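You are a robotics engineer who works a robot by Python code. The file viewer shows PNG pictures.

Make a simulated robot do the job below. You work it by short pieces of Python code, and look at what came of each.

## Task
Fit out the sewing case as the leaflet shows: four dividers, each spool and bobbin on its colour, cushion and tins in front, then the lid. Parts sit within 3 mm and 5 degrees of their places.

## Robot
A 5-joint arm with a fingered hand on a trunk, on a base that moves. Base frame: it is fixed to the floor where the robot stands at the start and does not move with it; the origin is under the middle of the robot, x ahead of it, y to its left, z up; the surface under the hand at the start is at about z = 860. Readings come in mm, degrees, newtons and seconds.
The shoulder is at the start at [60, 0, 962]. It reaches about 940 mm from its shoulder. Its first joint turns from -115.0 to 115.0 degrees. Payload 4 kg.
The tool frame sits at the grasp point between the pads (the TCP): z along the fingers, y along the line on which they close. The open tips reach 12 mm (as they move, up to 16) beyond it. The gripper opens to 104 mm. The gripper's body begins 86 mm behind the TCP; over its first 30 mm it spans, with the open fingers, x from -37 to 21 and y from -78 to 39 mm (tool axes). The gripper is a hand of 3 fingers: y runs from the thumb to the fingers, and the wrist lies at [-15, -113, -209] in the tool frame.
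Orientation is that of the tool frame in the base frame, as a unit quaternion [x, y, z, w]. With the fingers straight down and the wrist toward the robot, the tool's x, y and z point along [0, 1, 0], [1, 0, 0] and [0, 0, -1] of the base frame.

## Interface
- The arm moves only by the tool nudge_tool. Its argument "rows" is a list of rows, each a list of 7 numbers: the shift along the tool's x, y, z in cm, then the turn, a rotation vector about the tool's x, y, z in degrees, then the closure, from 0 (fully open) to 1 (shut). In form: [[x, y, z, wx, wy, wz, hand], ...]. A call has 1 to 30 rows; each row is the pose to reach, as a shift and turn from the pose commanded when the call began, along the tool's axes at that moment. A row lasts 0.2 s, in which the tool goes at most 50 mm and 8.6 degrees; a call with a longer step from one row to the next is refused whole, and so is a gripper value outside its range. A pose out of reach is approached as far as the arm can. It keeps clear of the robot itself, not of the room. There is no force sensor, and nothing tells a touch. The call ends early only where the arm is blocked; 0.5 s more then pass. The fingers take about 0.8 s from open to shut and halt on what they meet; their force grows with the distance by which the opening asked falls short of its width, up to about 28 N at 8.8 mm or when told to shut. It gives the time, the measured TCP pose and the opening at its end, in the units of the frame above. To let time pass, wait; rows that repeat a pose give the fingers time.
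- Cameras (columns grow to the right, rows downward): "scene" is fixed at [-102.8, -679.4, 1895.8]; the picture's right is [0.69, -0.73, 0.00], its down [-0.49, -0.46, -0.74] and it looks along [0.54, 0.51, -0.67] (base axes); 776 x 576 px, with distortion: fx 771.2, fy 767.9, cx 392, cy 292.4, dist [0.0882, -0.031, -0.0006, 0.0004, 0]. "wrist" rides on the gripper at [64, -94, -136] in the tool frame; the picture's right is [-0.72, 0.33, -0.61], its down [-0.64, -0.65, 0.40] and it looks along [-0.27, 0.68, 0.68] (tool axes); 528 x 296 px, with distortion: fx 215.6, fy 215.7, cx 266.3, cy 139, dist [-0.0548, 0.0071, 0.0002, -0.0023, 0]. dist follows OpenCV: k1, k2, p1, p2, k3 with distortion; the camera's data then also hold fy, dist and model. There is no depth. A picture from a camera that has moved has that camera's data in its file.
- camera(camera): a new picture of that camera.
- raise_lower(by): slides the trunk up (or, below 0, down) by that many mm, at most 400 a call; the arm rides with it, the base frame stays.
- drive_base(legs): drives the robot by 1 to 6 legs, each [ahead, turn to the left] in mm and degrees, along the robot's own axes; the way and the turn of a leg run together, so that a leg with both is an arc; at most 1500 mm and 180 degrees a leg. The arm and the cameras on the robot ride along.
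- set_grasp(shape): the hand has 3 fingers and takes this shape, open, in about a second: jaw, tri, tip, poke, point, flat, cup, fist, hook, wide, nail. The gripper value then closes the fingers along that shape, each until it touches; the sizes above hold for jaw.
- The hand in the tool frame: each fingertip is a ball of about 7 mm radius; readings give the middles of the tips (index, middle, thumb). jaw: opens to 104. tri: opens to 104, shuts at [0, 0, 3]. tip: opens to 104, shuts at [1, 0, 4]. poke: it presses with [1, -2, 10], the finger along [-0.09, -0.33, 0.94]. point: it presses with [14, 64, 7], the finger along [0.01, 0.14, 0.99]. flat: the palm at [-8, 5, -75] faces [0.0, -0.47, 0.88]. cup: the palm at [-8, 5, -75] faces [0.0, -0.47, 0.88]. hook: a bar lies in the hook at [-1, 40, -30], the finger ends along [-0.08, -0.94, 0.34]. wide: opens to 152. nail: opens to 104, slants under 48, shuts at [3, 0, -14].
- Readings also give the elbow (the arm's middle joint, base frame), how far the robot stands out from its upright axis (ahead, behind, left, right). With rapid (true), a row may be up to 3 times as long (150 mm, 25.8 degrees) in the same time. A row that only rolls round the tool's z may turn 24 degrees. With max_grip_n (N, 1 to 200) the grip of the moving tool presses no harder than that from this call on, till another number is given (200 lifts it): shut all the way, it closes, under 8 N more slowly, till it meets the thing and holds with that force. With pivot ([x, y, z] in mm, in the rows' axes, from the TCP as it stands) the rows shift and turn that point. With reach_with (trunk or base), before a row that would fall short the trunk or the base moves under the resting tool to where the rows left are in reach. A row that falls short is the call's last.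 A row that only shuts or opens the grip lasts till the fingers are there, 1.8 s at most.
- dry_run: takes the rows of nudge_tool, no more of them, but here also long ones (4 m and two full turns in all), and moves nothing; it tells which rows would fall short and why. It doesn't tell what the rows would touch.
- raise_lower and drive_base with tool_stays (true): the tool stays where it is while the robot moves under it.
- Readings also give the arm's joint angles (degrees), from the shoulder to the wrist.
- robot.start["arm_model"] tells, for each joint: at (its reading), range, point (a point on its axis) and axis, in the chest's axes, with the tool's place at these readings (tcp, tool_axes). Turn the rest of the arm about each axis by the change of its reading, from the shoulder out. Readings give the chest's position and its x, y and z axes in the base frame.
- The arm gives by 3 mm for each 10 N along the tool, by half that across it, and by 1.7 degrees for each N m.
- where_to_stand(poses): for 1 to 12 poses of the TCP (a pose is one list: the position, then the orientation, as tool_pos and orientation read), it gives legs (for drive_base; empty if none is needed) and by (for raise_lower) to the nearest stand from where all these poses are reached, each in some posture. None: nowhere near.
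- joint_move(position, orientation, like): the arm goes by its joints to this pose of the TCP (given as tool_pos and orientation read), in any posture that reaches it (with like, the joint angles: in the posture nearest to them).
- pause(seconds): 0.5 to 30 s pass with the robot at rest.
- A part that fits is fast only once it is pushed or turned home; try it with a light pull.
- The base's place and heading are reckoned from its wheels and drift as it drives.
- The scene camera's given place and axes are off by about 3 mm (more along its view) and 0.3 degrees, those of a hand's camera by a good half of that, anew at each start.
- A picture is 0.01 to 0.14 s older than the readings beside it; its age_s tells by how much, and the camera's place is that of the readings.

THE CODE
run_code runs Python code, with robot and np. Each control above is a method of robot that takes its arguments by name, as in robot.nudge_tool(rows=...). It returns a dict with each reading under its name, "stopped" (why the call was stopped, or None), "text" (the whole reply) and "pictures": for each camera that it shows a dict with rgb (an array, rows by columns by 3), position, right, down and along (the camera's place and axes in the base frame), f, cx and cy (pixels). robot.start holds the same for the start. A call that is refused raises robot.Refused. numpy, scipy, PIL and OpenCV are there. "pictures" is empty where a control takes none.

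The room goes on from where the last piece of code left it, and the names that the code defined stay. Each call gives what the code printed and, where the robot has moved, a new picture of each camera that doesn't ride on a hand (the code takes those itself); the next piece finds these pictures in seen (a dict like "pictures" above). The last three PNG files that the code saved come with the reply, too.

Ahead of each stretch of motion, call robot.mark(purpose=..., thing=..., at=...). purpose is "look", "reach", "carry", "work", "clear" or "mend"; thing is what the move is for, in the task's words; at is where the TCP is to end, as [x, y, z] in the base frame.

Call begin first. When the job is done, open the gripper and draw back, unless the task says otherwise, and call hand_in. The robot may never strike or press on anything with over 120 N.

Request:
begin()

```text
The code runs in /workdir/runs/start0.
clock: 0.0
tool_pos: [507.4, 16.1, 1176.7]
orientation: [0.707, 0.707, 0.0, 0.0]
width: 103.4
shape: jaw
fingertips: [[6.1, 57.6, 2.4], [-10.9, 59.4, 5.0], [0.2, -59.2, 2.7]]
joint angles: [0.0, -8.3, 0.0, 90.9, 0.0, 60.5, 0.0]
elbow: [46.7, 0.5, 1302.1]
trunk travel left (down, up): [-475.0, 515.0]
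robot x, y, heading: [-0.9, 1.4, -0.3]
stands out: [584.0, 286.0, 326.0, 326.0]
chest position: [0.2, -0.4, 961.9]
chest axes: [[1.0, 0.0, 0.0], [0.0, 1.0, -0.0001], [0.0, 0.0001, 1.0]]
at 0 s; pictures: scene
```

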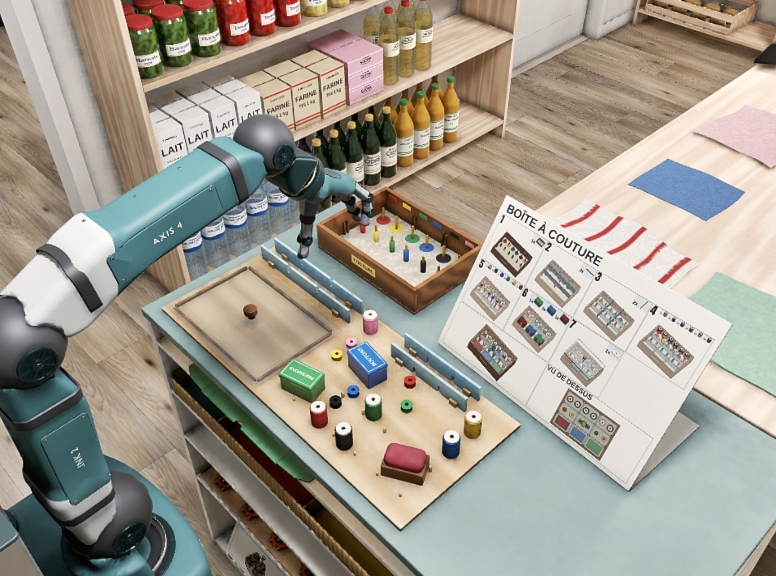

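```python
import numpy as np, cv2
from PIL import Image
print(robot.start.keys())
print(robot.start['arm_model'])
print(robot.start['text'])
s=robot.camera(camera='scene'); w=robot.camera(camera='wrist')
print(s['text']); print(w['text'])
S=s['pictures']['scene']; W=w['pictures']['wrist']
print({k:v for k,v in S.items() if k!='rgb'}); print({k:v for k,v in W.items() if k!='rgb'})
def crop(img,x0,y0,x1,y1,k,name):
    c=img[y0:y1,x0:x1]
    c=cv2.resize(c,None,fx=k,fy=k,interpolation=cv2.INTER_CUBIC)
    Image.fromarray(c).save(name)
crop(S['rgb'],430,185,740,500,4,'a.png')
crop(S['rgb'],150,170,530,540,3,'b.png')
crop(W['rgb'],0,0,528,296,2,'c.png')
```

```text
dict_keys(['stopped', 'text', 'clock', 'tool_pos', 'orientation', 'width', 'shape', 'fingertips', 'joint angles', 'elbow', 'trunk travel left (down, up)', 'robot x, y, heading', 'stands out', 'chest position', 'chest axes', 'pictures', 'arm_model'])
{'at': [0.04, -8.34, 0.0, 90.86, 0.0, 60.48, -0.02], 'range': [[-112.0, 112.0], [-18.0, 155.0], [0.0, 0.0], [2.0, 147.0], [0.0, 0.0], [-115.0, 115.0], [-172.0, 172.0]], 'point': [[60.0, -0.1, -99.9], [60.0, -0.1, 0.1], [45.2, -0.1, 100.8], [47.7, -0.1, 341.3], [155.4, -0.2, 393.1], [394.5, -0.3, 424.5], [436.6, -0.3, 368.6]], 'axis': [[0.0, 0.0001, -1.0], [0.0006, 1.0, 0.0001], [0.0, 0.0, 0.0], [0.0006, 1.0, 0.0001], [0.0, 0.0, 0.0], [0.0006, 1.0, 0.0001], [0.6018, -0.0003, -0.7986]], 'slides': [False, False, False, False, False, False, False], 'tcp': [507.9, 14.7, 215.3], 'tool_axes': [[0.0003, 1.0, -0.0002], [1.0, -0.0003, 0.0], [0.0, -0.0002, -1.0]]}
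clock: 0.0
tool_pos: [507.4, 16.1, 1176.7]
orientation: [0.707, 0.707, 0.0, 0.0]
width: 103.4
shape: jaw
fingertips: [[6.1, 57.6, 2.4], [-10.9, 59.4, 5.0], [0.2, -59.2, 2.7]]
joint angles: [0.0, -8.3, 0.0, 90.9, 0.0, 60.5, 0.0]
elbow: [46.7, 0.5, 1302.1]
trunk travel left (down, up): [-475.0, 515.0]
robot x, y, heading: [-0.9, 1.4, -0.3]
stands out: [584.0, 286.0, 326.0, 326.0]
chest position: [0.2, -0.4, 961.9]
chest axes: [[1.0, 0.0, 0.0], [0.0, 1.0, -0.0001], [0.0, 0.0001, 1.0]]
taken
taken
{'position': array([-102.8, -679.4, 1895.8]), 'right': array([ 0.6864, -0.7273,  0.    ]), 'down': array([-0.4856, -0.4583, -0.7444]), 'along': array([ 0.5414,  0.5109, -0.6678]), 'f': 771.2, 'cx': 392.0, 'cy': 292.4, 'fy': 767.9, 'dist': array([ 0.0882, -0.031 , -0.0006,  0.0004,  0.    ]), 'model': 'radial', 'age_s': 0.091}
{'position': array([ 413.1,   78.5, 1313.8]), 'right': array([ 0.3266, -0.7191,  0.6134]), 'down': array([-0.6534, -0.6407, -0.4033]), 'along': array([ 0.6829, -0.2691, -0.6791]), 'f': 215.6, 'cx': 266.3, 'cy': 139.0, 'fy': 215.7, 'dist': array([-0.0548,  0.0071,  0.0002, -0.0023,  0.    ]), 'model': 'radial', 'age_s': 0.019}
at 0 s; pictures: a.png, b.png, c.png
```

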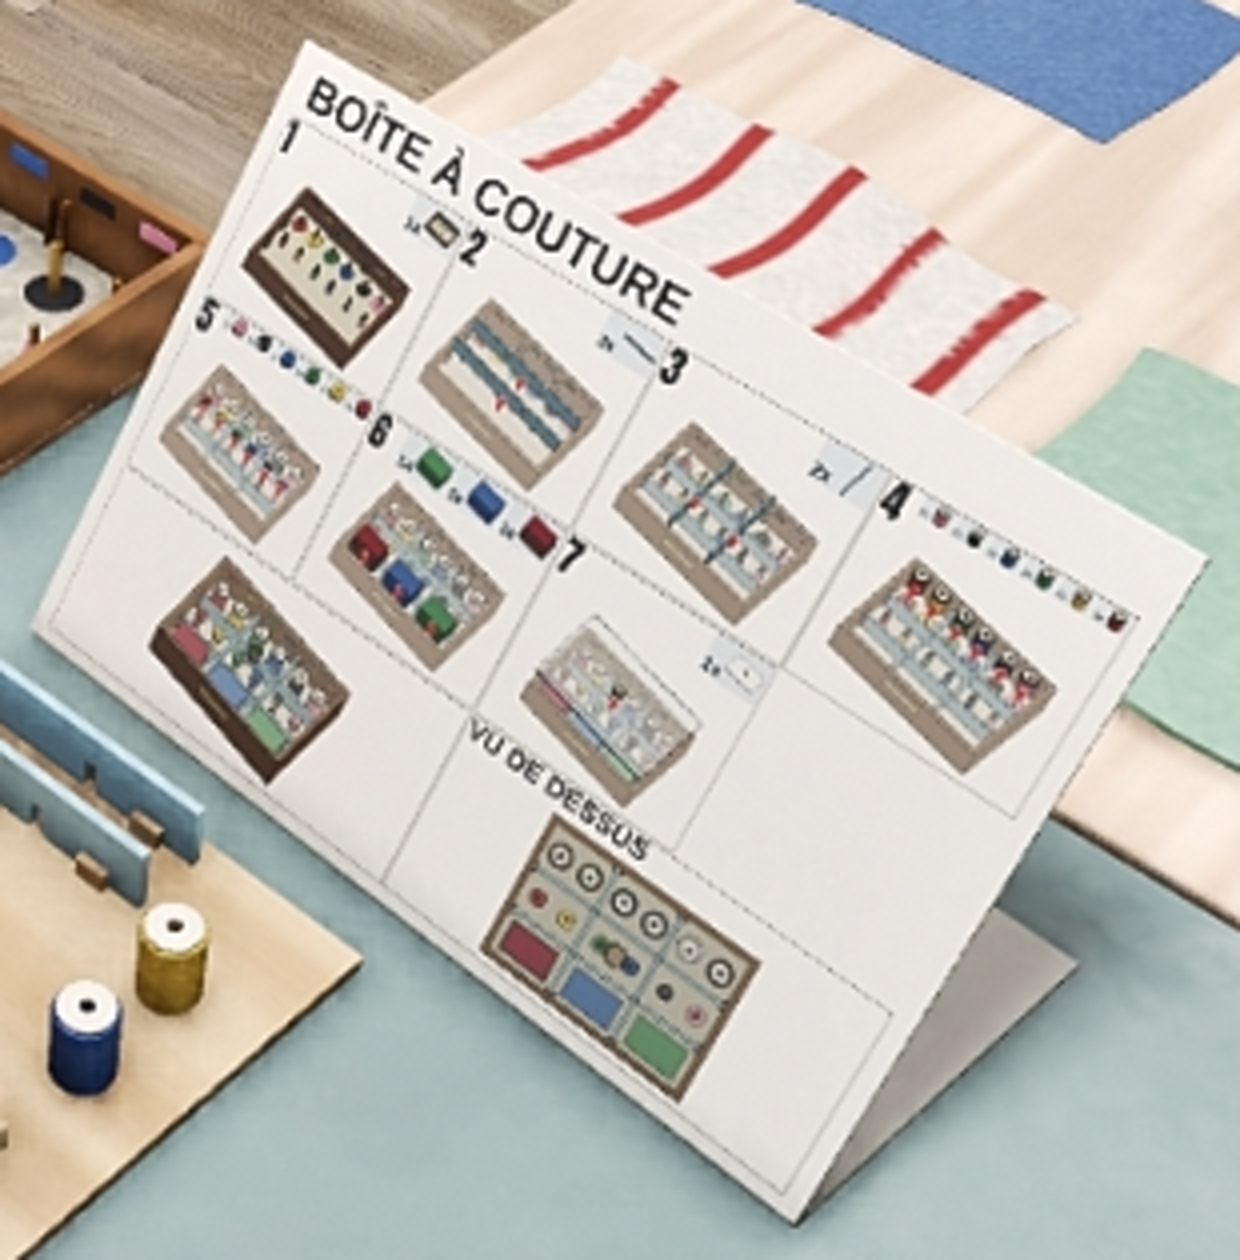

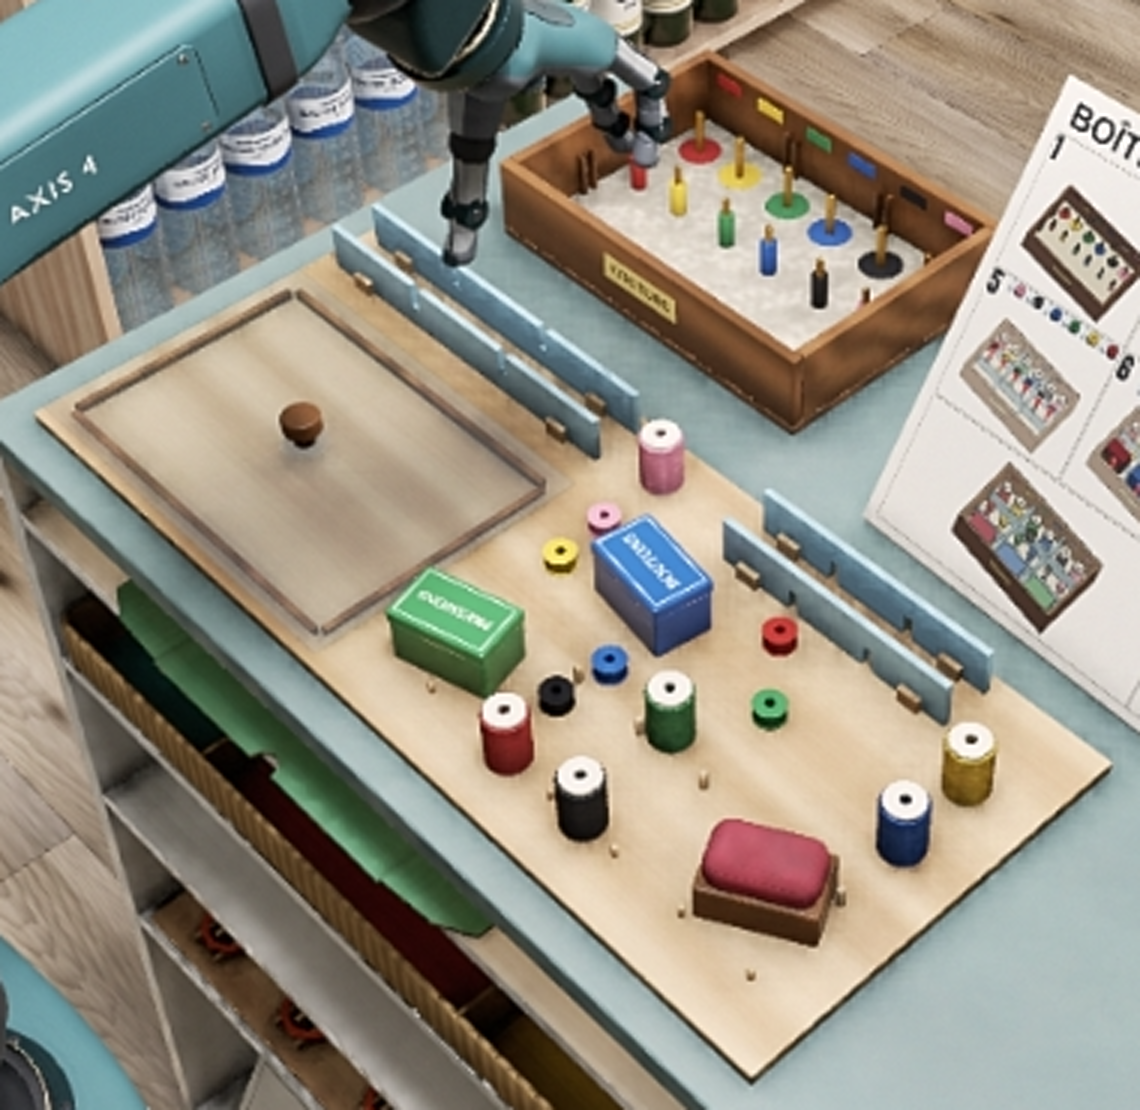

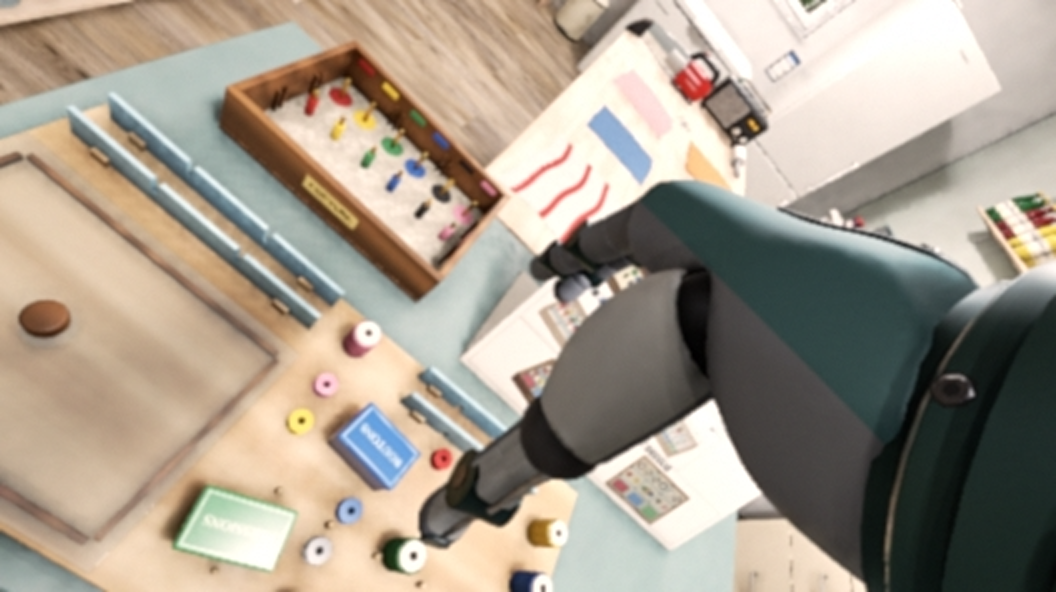

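```python
import time, pickle
from scipy.spatial.transform import Rotation as Rot
from scipy.optimize import least_squares
def grab(cam,n=6):
    ims=[];
    for i in range(n):
        r=robot.camera(camera=cam); P=r['pictures'][cam]; ims.append(P['rgb'].astype(np.float32))
    Q=dict(P); Q['rgb']=np.clip(np.mean(ims,0)+.5,0,255).astype(np.uint8); Q['f32']=np.mean(ims,0); Q['sd']=float(np.std(ims,0).mean())
    Q['reading']={k:v for k,v in r.items() if k not in('pictures',)}
    return Q
t=time.time()
S0=grab('scene',8); W0=grab('wrist',8)
print(time.time()-t,S0['sd'],W0['sd'],S0['reading'].keys(), S0['reading'])
def camR(P):
    R=np.array([P['right'],P['down'],P['along']],float)
    u,_,vt=np.linalg.svd(R); return u@vt
def proj(P,X):
    X=np.asarray(X,float); sh=X.shape; X=X.reshape(-1,3)
    c=(X-P['position'])@camR(P).T
    x=c[:,0]/c[:,2]; y=c[:,1]/c[:,2]; k1,k2,p1,p2,k3=P['dist']
    r2=x*x+y*y; d=1+k1*r2+k2*r2**2+k3*r2**3
    xd=x*d+2*p1*x*y+p2*(r2+2*x*x); yd=y*d+p1*(r2+2*y*y)+2*p2*x*y
    return np.stack([P['f']*xd+P['cx'],P['fy']*yd+P['cy']],1).reshape(sh[:-1]+(2,))
def ray(P,uv):
    uv=np.asarray(uv,float).reshape(-1,2)
    xd=(uv[:,0]-P['cx'])/P['f']; yd=(uv[:,1]-P['cy'])/P['fy']; x=xd.copy(); y=yd.copy(); k1,k2,p1,p2,k3=P['dist']
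    for i in range(40):
        r2=x*x+y*y; d=1+k1*r2+k2*r2**2+k3*r2**3
        x=(xd-2*p1*x*y-p2*(r2+2*x*x))/d; y=(yd-p1*(r2+2*y*y)-2*p2*x*y)/d
    D=np.stack([x,y,np.ones_like(x)],1)@camR(P)
    return D/np.linalg.norm(D,axis=1)[:,None]
def onz(P,uv,z):
    D=ray(P,uv); t=(z-P['position'][2])/D[:,2]
    return np.squeeze(P['position']+D*t[:,None])
def tri(obs):
    A=np.zeros((3,3)); b=np.zeros(3)
    for P,uv in obs:
        d=ray(P,uv)[0]; M=np.eye(3)-np.outer(d,d); A+=M; b+=M@P['position']
    X=np.linalg.solve(A,b)
    return X,[np.round(proj(P,X)-uv,1) for P,uv in obs]
def zoom(P,x0,y0,x1,y1,k,name,pts=None,lines=None,grid=10,gamma=1.0):
    img=P['rgb'] if isinstance(P,dict) else P
    x0=int(max(0,x0));y0=int(max(0,y0));x1=int(min(img.shape[1],x1));y1=int(min(img.shape[0],y1))
    c=cv2.resize(img[y0:y1,x0:x1],None,fx=k,fy=k,interpolation=cv2.INTER_CUBIC).copy()
    if gamma!=1: c=(255*(c/255.)**gamma).astype(np.uint8)
    f=lambda p:(int(round(((p[0]-x0+.5)*k-.5)*16)),int(round(((p[1]-y0+.5)*k-.5)*16)))
    if grid:
        for x in range((x0//grid+1)*grid,x1,grid):
            X=int((x-x0+.5)*k); cv2.line(c,(X,0),(X,8),(255,255,0),1); cv2.putText(c,str(x),(X-12,20),0,.38,(255,255,0),1,cv2.LINE_AA)
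        for y in range((y0//grid+1)*grid,y1,grid):
            Y=int((y-y0+.5)*k); cv2.line(c,(0,Y),(8,Y),(255,255,0),1); cv2.putText(c,str(y),(10,Y+4),0,.38,(255,255,0),1,cv2.LINE_AA)
    if lines is not None:
        for L in lines:
            col=(0,255,0)
            if isinstance(L,tuple): L,col=L
            for a,b in zip(L[:-1],L[1:]):
                if np.abs(a).max()<5000 and np.abs(b).max()<5000: cv2.line(c,f(a),f(b),col,1,cv2.LINE_AA,4)
    if pts is not None:
        for p in pts:
            if np.abs(p).max()<5000: cv2.circle(c,f(p),32,(0,255,255),-1,cv2.LINE_AA,4)
    if name: Image.fromarray(c).save(name)
    return c
zoom(S0,310,180,490,320,7,'a.png')
zoom(W0,100,10,265,160,7,'b.png')
zoom(S0,250,225,400,345,8,'c.png')
```

```text
8.068683624267578 0.6921289563179016 4.4816813468933105 dict_keys(['stopped', 'text', 'taken']) {'stopped': None, 'text': 'taken', 'taken': ''}
at 0 s; pictures: a.png, b.png, c.png
```

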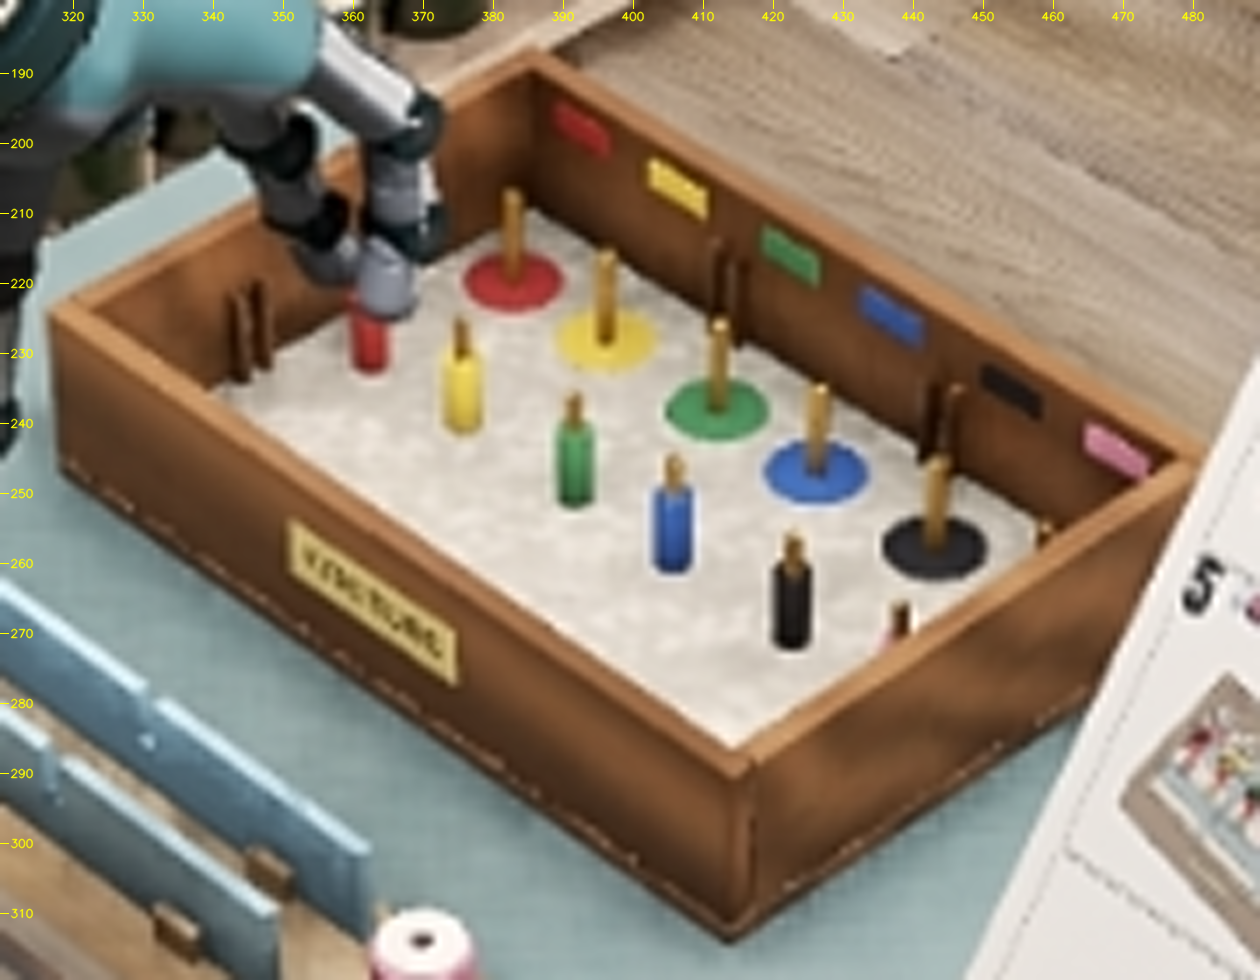

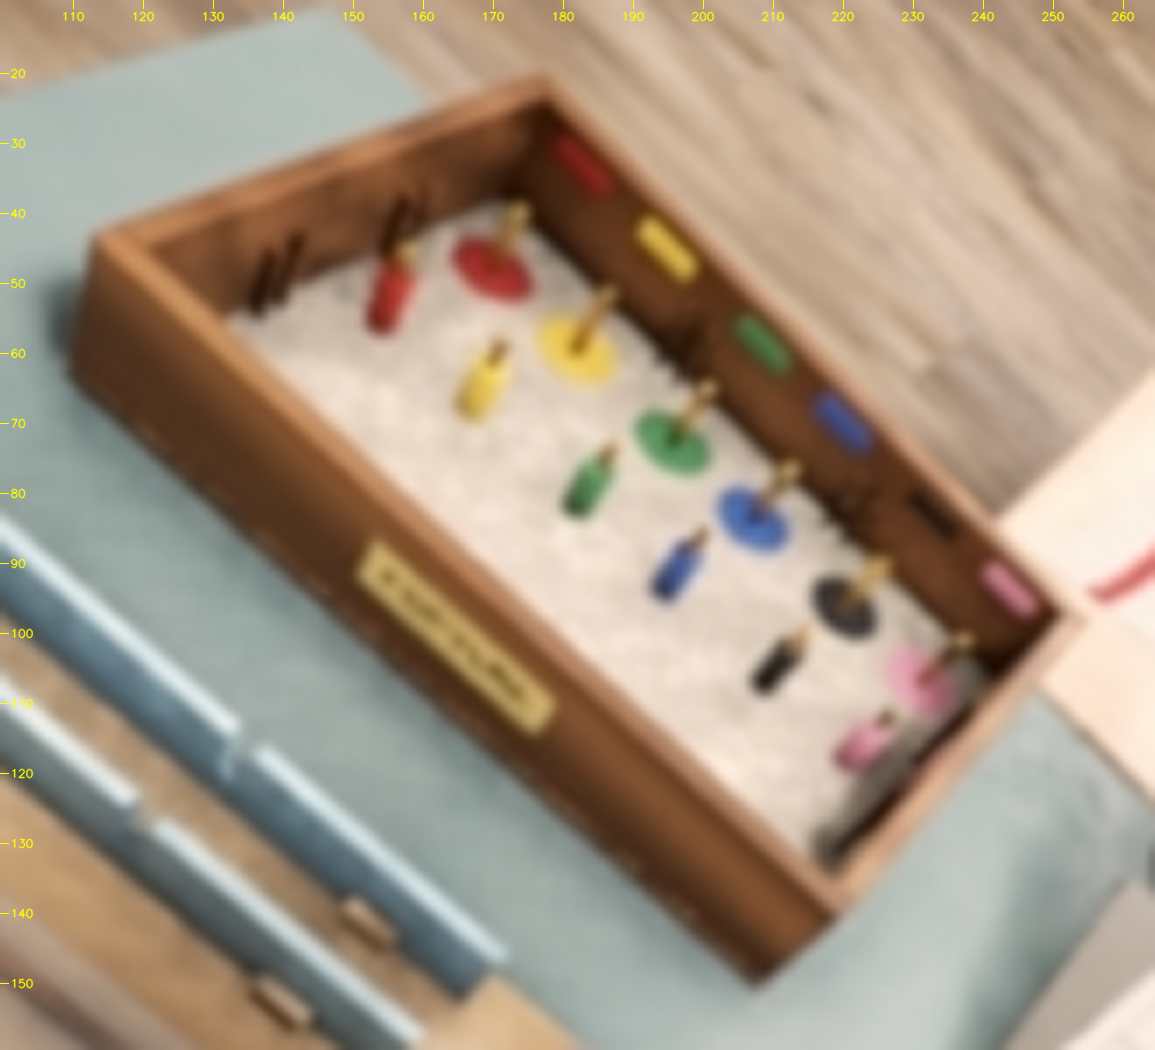

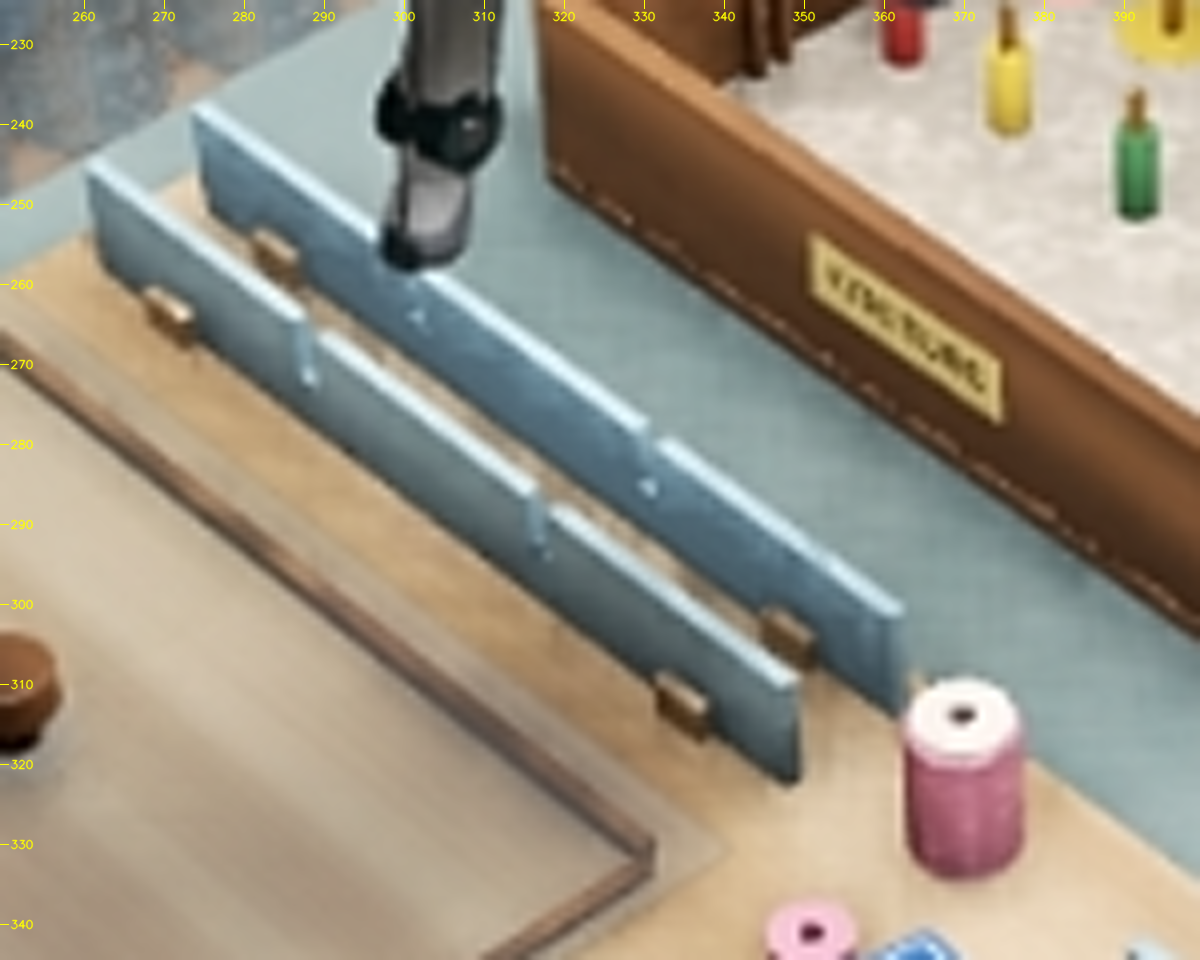

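```python
zoom(S0,270,300,430,440,8,'a.png')
zoom(S0,370,320,530,500,7,'b.png')
def topview(P,z,x0,x1,y0,y1,res,name,grid=50):
    xs=np.arange(x1,x0,-res); ys=np.arange(y1,y0,-res)
    YY,XX=np.meshgrid(ys,xs); X=np.stack([XX,YY,np.full_like(XX,z)],-1)
    uv=proj(P,X).astype(np.float32)
    im=cv2.remap(P['rgb'],uv[...,0],uv[...,1],cv2.INTER_CUBIC)
    if grid:
        for x in range(int(x0//grid+1)*grid,int(x1),grid):
            r=int((x1-x)/res); cv2.line(im,(0,r),(12,r),(255,255,0),1); cv2.putText(im,str(x),(14,r+4),0,.4,(255,255,0),1,cv2.LINE_AA)
        for y in range(int(y0//grid+1)*grid,int(y1),grid):
            c=int((y1-y)/res); cv2.line(im,(c,0),(c,12),(255,255,0),1); cv2.putText(im,str(y),(c-12,24),0,.4,(255,255,0),1,cv2.LINE_AA)
    if name: Image.fromarray(im).save(name)
    return im
topview(S0,860,200,1100,-700,600,1.0,'c.png')
for n,a,b in [('redspool disc',(383,219.8),(170,48)),('green disc',(412,238),(195.7,72.8)),('blue disc',(426.2,247),(207.2,83.7)),('black disc',(443,257.8),(220.3,96.2)),('case FL top',(316.5,224.2),(113,43)),('case BL top',(385.7,186.5),(177.3,20.3)),('case FR bot',(414,314.3),(208,150.5)),('pink spool',(369.8,313.8),(183.5,166.5))]:
    print(n,tri([(S0,a),(W0,b)]))
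```

```text
redspool disc (array([860.18162742, 259.78291789, 893.04341551]), [array([-1.2,  2.8]), array([ 1.5, -2.1])])
green disc (array([858.16200674, 173.4649422 , 890.24147963]), [array([-1.4,  2.9]), array([ 1.6, -2. ])])
blue disc (array([858.35827885, 133.55364988, 887.94190289]), [array([-1.4,  2.8]), array([ 1.5, -1.9])])
black disc (array([856.94189081,  86.16859068, 886.60894045]), [array([-1.4,  2.7]), array([ 1.4, -1.8])])
case FL top (array([696.62940979, 286.87543334, 960.29488309]), [array([-1.2,  1.4]), array([ 1.7, -1.2])])
case BL top (array([903.20947759, 290.71980931, 942.08458774]), [array([-0.6,  3.5]), array([ 1.2, -2.9])])
case FR bot (array([698.52759011,  23.22230112, 879.65685326]), [array([-1.6,  1.7]), array([ 1.5, -1.3])])
pink spool (array([604.85884667,  48.19774132, 930.31758787]), [array([-1.8,  1.4]), array([ 1.9, -1.3])])
at 0 s; pictures: a.png, b.png, c.png
```

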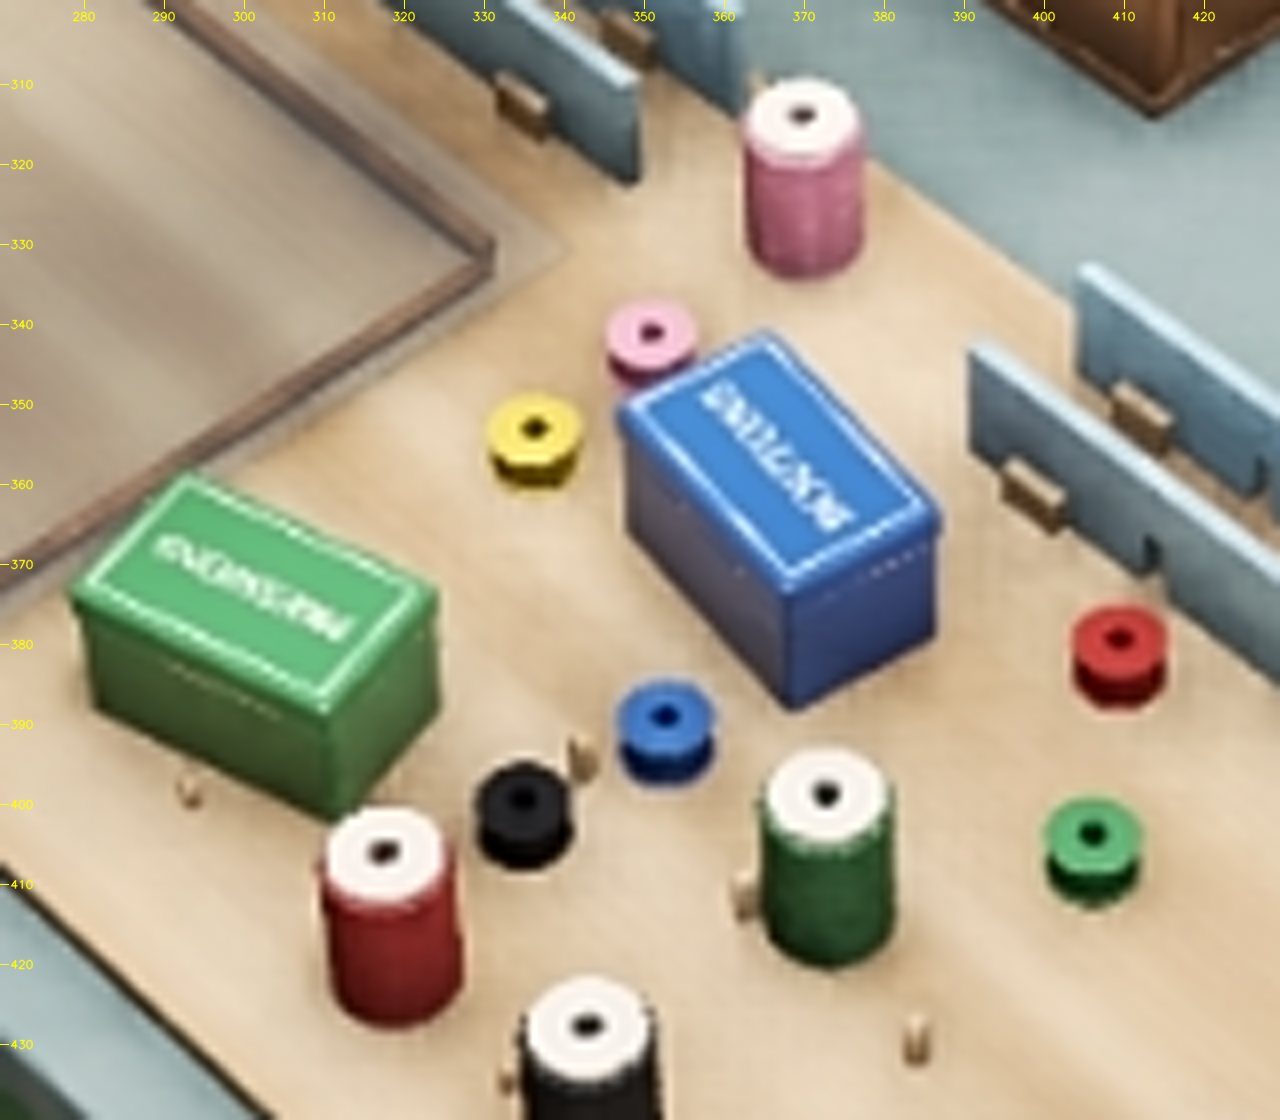

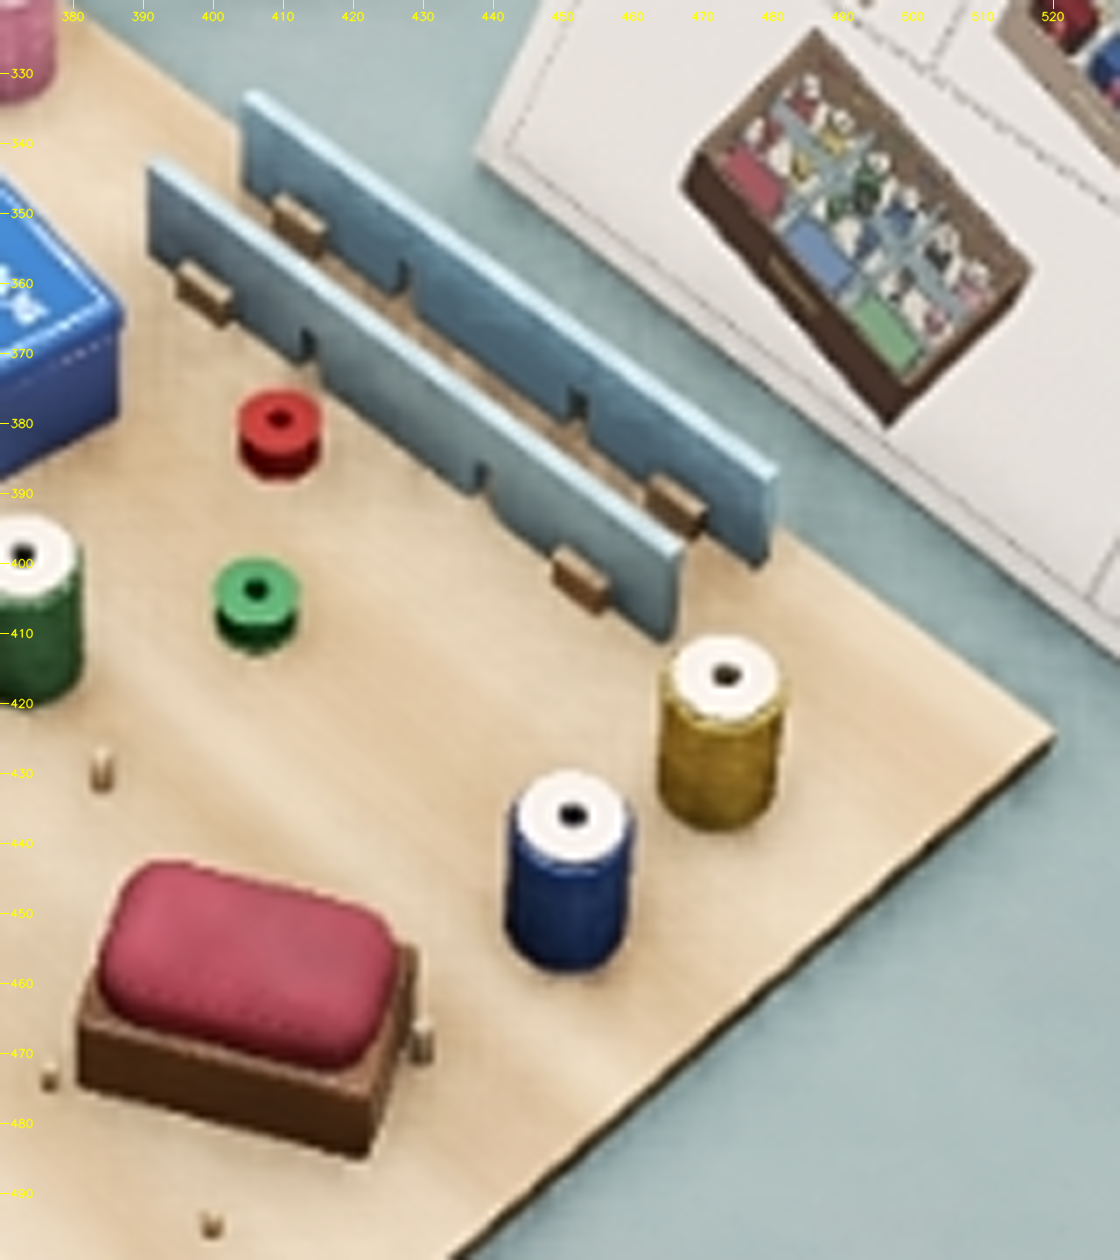

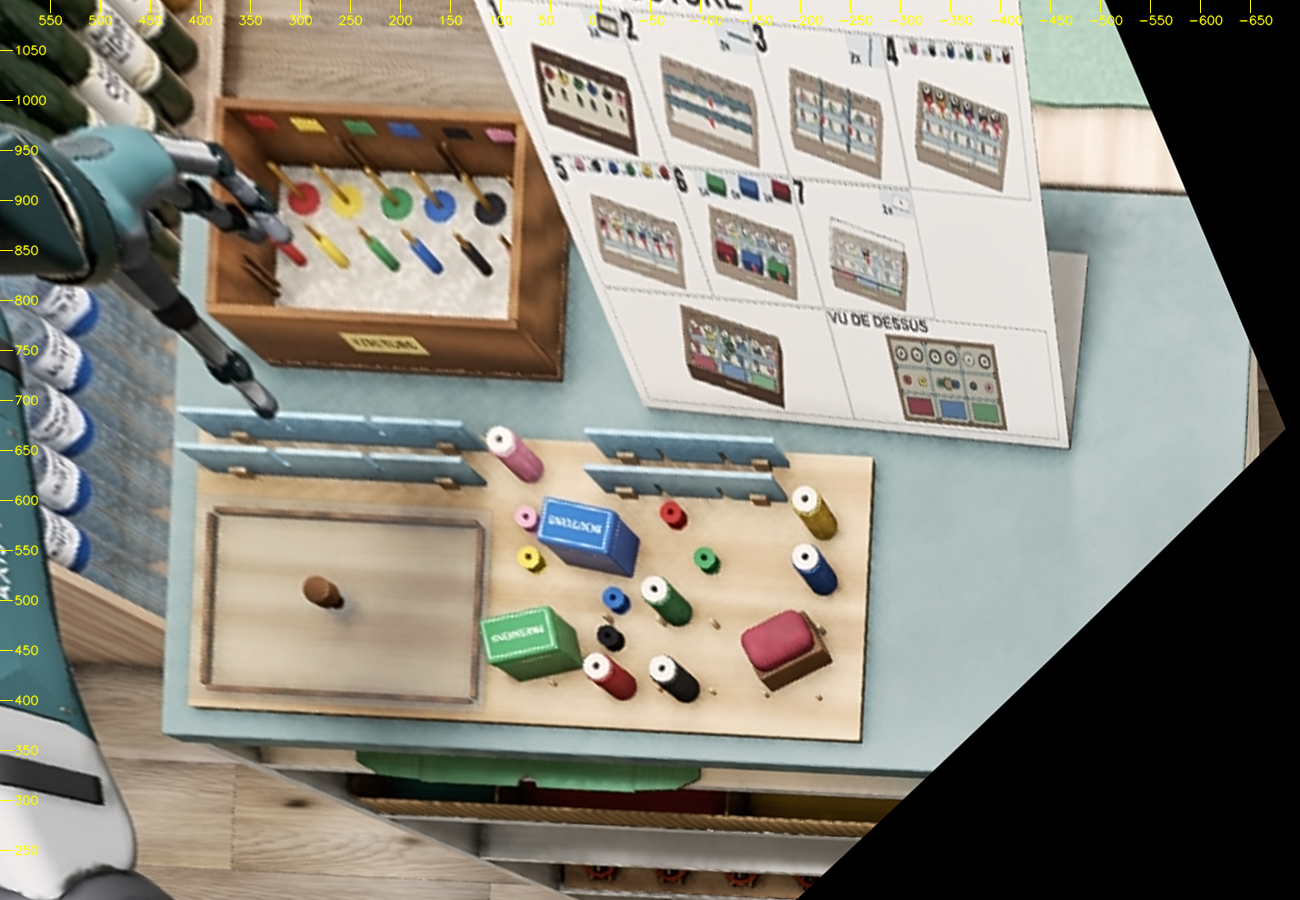

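```python
print({k:v for k,v in robot.start.items() if k not in('pictures','text','arm_model')})
zoom(S0,0,280,300,576,4,'a.png',grid=20,gamma=0.7)
topview(S0,0,-300,2300,-600,2200,2.5,'b.png',grid=200)
zoom(S0,0,0,300,320,4,'c.png',grid=20,gamma=0.8)
```

```text
{'stopped': None, 'clock': 0.0, 'tool_pos': [507.4, 16.1, 1176.7], 'orientation': [0.707, 0.707, 0.0, 0.0], 'width': 103.4, 'shape': 'jaw', 'fingertips': [[6.1, 57.6, 2.4], [-10.9, 59.4, 5.0], [0.2, -59.2, 2.7]], 'joint angles': [0.0, -8.3, 0.0, 90.9, 0.0, 60.5, 0.0], 'elbow': [46.7, 0.5, 1302.1], 'trunk travel left (down, up)': [-475.0, 515.0], 'robot x, y, heading': [-0.9, 1.4, -0.3], 'stands out': [584.0, 286.0, 326.0, 326.0], 'chest position': [0.2, -0.4, 961.9], 'chest axes': [[1.0, 0.0, 0.0], [0.0, 1.0, -0.0001], [0.0, 0.0001, 1.0]]}
at 0 s; pictures: a.png, b.png, c.png
```

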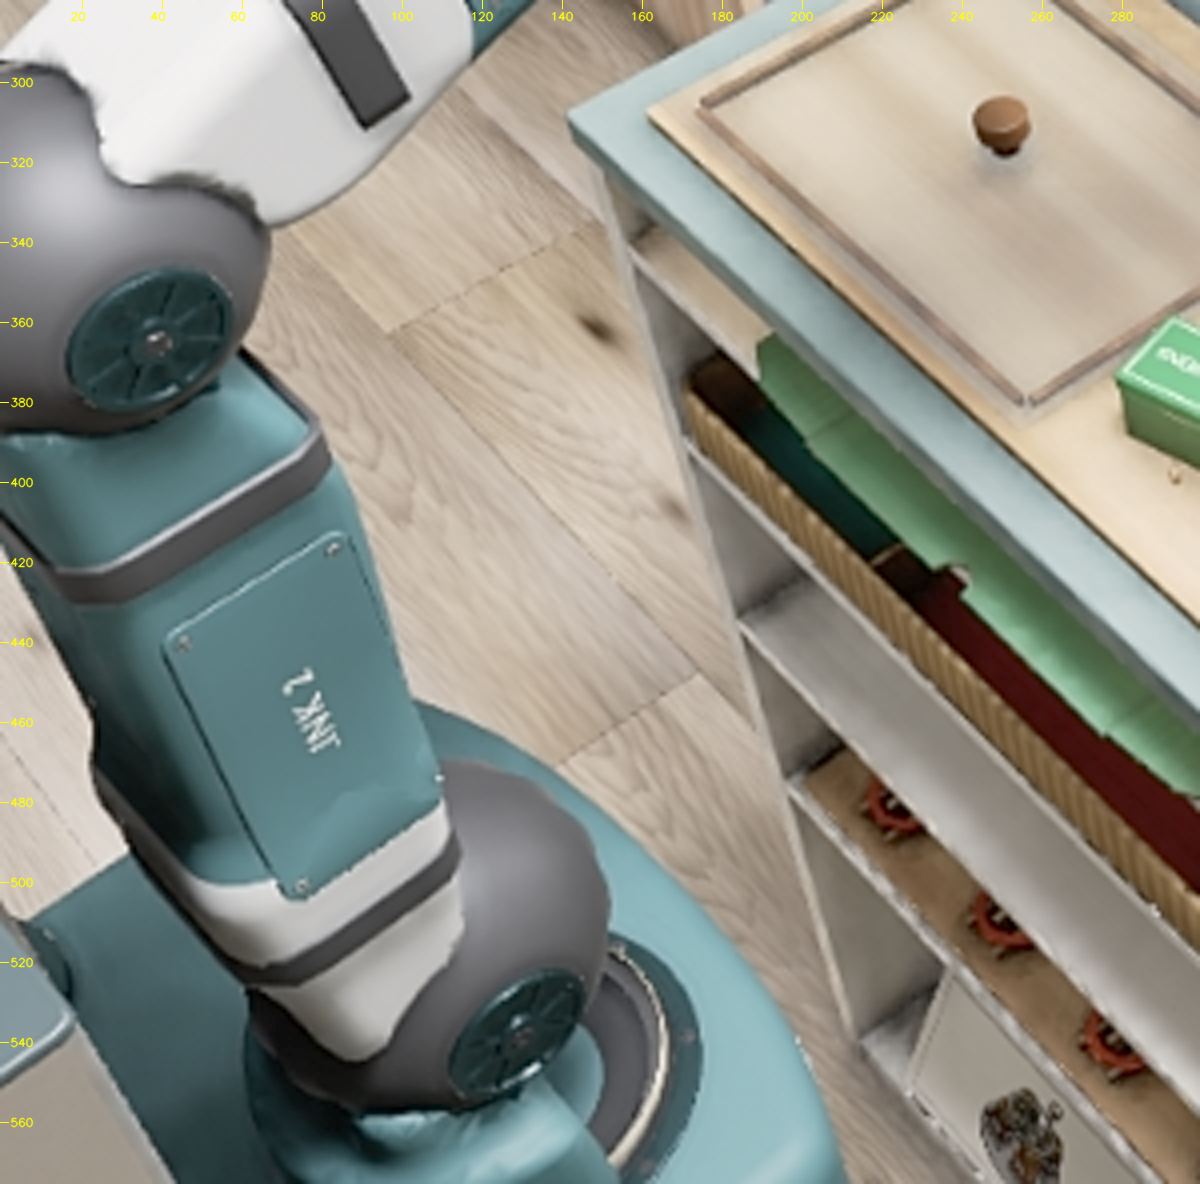

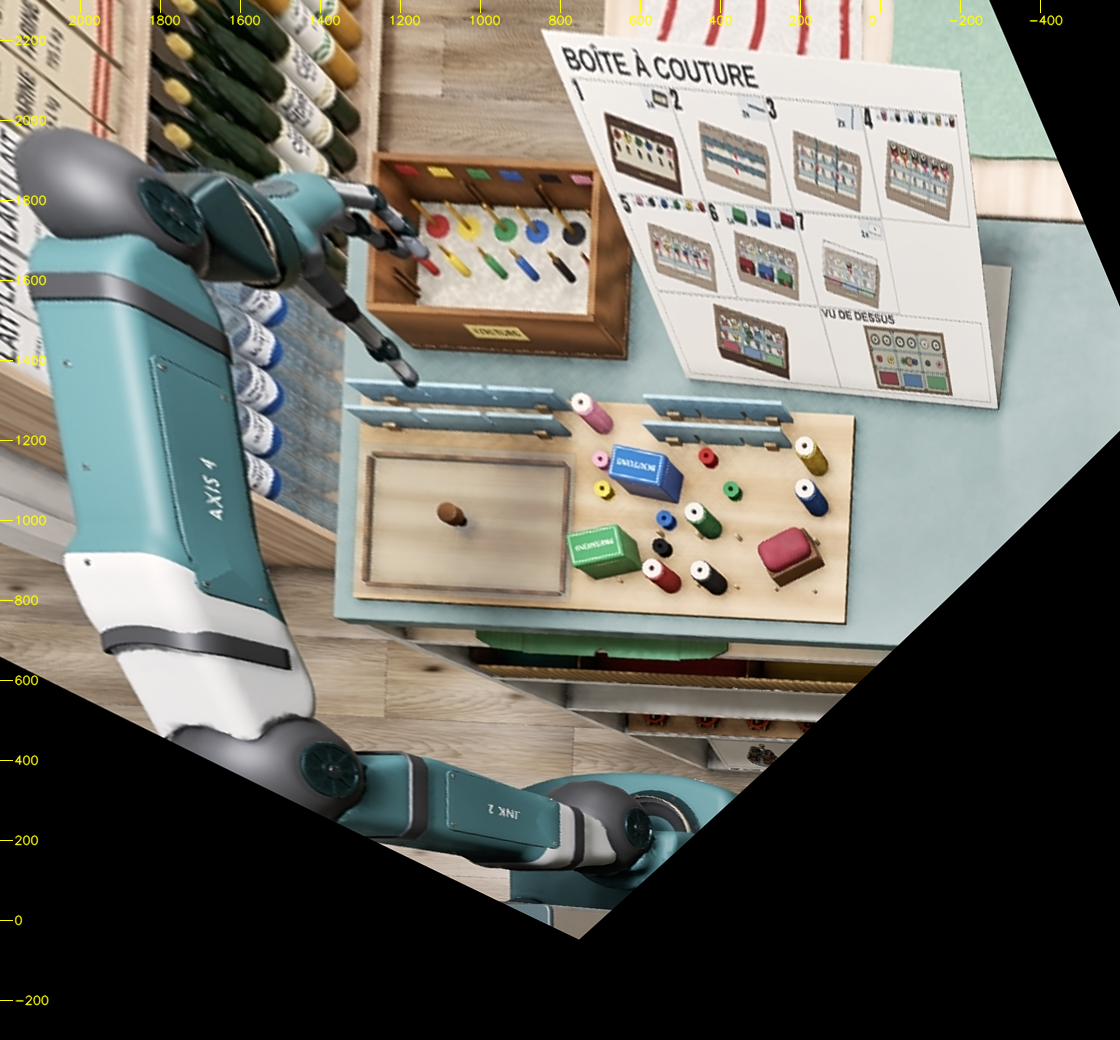

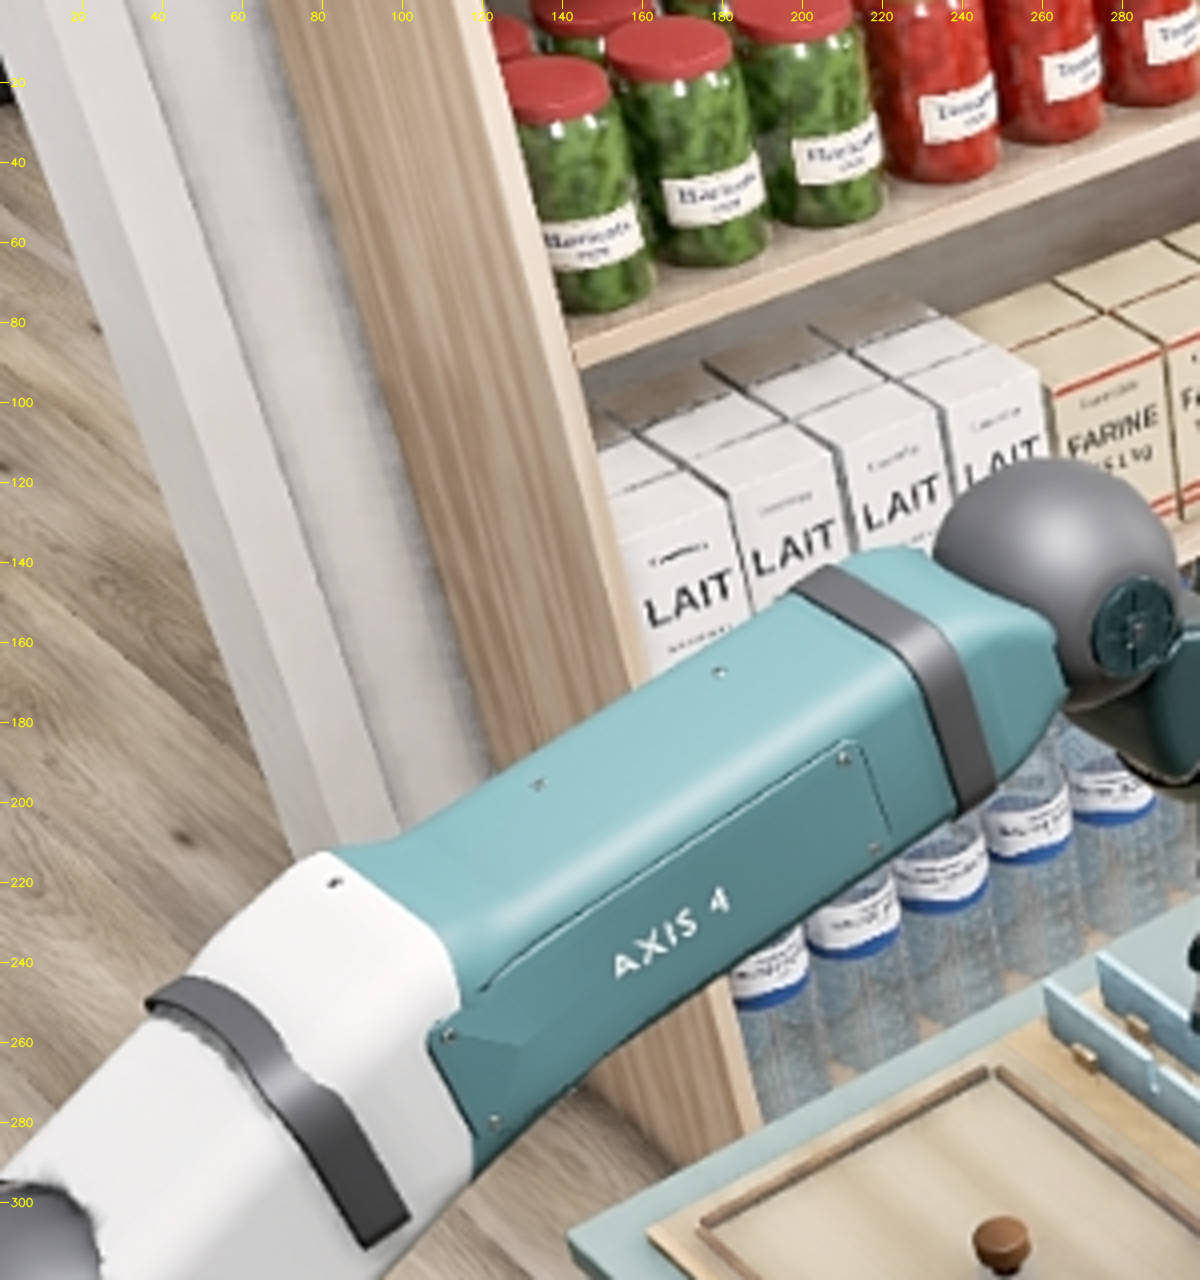

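```python
pts=[(104,455),(130,468),(160,494),(185,520),(203,550),(211,575),(32,493),(6,509)]
for z in (200,300,400,600,800,850):
    print(z,np.round(onz(S0,pts,z)[:,:2]).tolist())
print('ring',[ (z,np.round(onz(S0,[(175,545),(61,540)],z)[:,:2]).tolist()) for z in (780,820,860)])
print('counter foot',onz(S0,(214,541),0),'shelf foot',onz(S0,(505,138),0),onz(S0,(172,292),0),onz(S0,(146,270),0))
print('counter corner',onz(S0,(141.5,309),860),onz(S0,(409,575),860))
def q(R): return Rot.from_matrix(R).as_quat().tolist()
def Rz(a): return Rot.from_euler('z',a,degrees=True).as_matrix()
def Rx(a): return Rot.from_euler('x',a,degrees=True).as_matrix()
def Ry(a): return Rot.from_euler('y',a,degrees=True).as_matrix()
RD=np.array([[0,1,0],[1,0,0],[0,0,-1.]])
for P_ in ([[820,140,900]+q(Rz(-93)@RD)],[[820,140,900]+q(Rz(87)@RD)],[[880,180,910]+q(Rz(-3)@RD)],[[880,180,910]+q(Rz(0)@RD),[420,-60,900]+q(Rz(-30)@RD)],[[620,255,890]+q(Rz(-3)@RD)],[[450,0,890]+q(Rz(0)@RD)],[[930,0,890]+q(Rz(0)@RD)],[[990,0,890]+q(Rz(0)@RD)]):
    try:
        r=robot.where_to_stand(poses=P_); print(P_[0][:3],r['text'])
    except Exception as e: print(e)
```

```text
200 [[283.0, 728.0], [306.0, 642.0], [314.0, 519.0], [313.0, 411.0], [295.0, 313.0], [270.0, 248.0], [101.0, 755.0], [37.0, 758.0]]
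300 [[260.0, 645.0], [282.0, 564.0], [289.0, 448.0], [288.0, 347.0], [272.0, 255.0], [248.0, 193.0], [89.0, 671.0], [29.0, 674.0]]
400 [[237.0, 562.0], [258.0, 486.0], [265.0, 377.0], [264.0, 282.0], [248.0, 196.0], [226.0, 139.0], [77.0, 586.0], [20.0, 589.0]]
600 [[192.0, 396.0], [210.0, 330.0], [215.0, 236.0], [215.0, 154.0], [201.0, 79.0], [182.0, 29.0], [53.0, 417.0], [4.0, 419.0]]
800 [[146.0, 230.0], [161.0, 175.0], [166.0, 95.0], [166.0, 25.0], [154.0, -38.0], [138.0, -80.0], [29.0, 248.0], [-12.0, 250.0]]
850 [[135.0, 188.0], [149.0, 136.0], [154.0, 59.0], [154.0, -7.0], [143.0, -67.0], [127.0, -107.0], [23.0, 205.0], [-17.0, 207.0]]
ring [(780, [[135.0, 13.0], [20.0, 151.0]]), (820, [[126.0, -12.0], [16.0, 121.0]]), (860, [[118.0, -37.0], [11.0, 91.0]])]
counter foot [377.48438387 430.09715301   0.        ] shelf foot [2594.8972606  1134.70856956    0.        ] [ 883.11094191 1357.96567556    0.        ] [ 8.89450749e+02  1.53311046e+03 -2.27373675e-13]
counter corner [366.6053741  434.49611383 860.        ] [ 315.84931173 -317.32983004  860.        ]
[820, 140, 900] legs: None
by: None
[820, 140, 900] legs: None
by: None
[880, 180, 910] legs: None
by: None
[880, 180, 910] legs: None
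by: None
[620, 255, 890] legs: [[0.0, -76.0], [-309.2, 0.0], [0.0, 61.0]]
by: 0.0
[450, 0, 890] legs: [[0.0, -15.0]]
by: 0.0
[930, 0, 890] legs: None
by: None
[990, 0, 890] legs: None
by: None
at 0 s; pictures: scene
```

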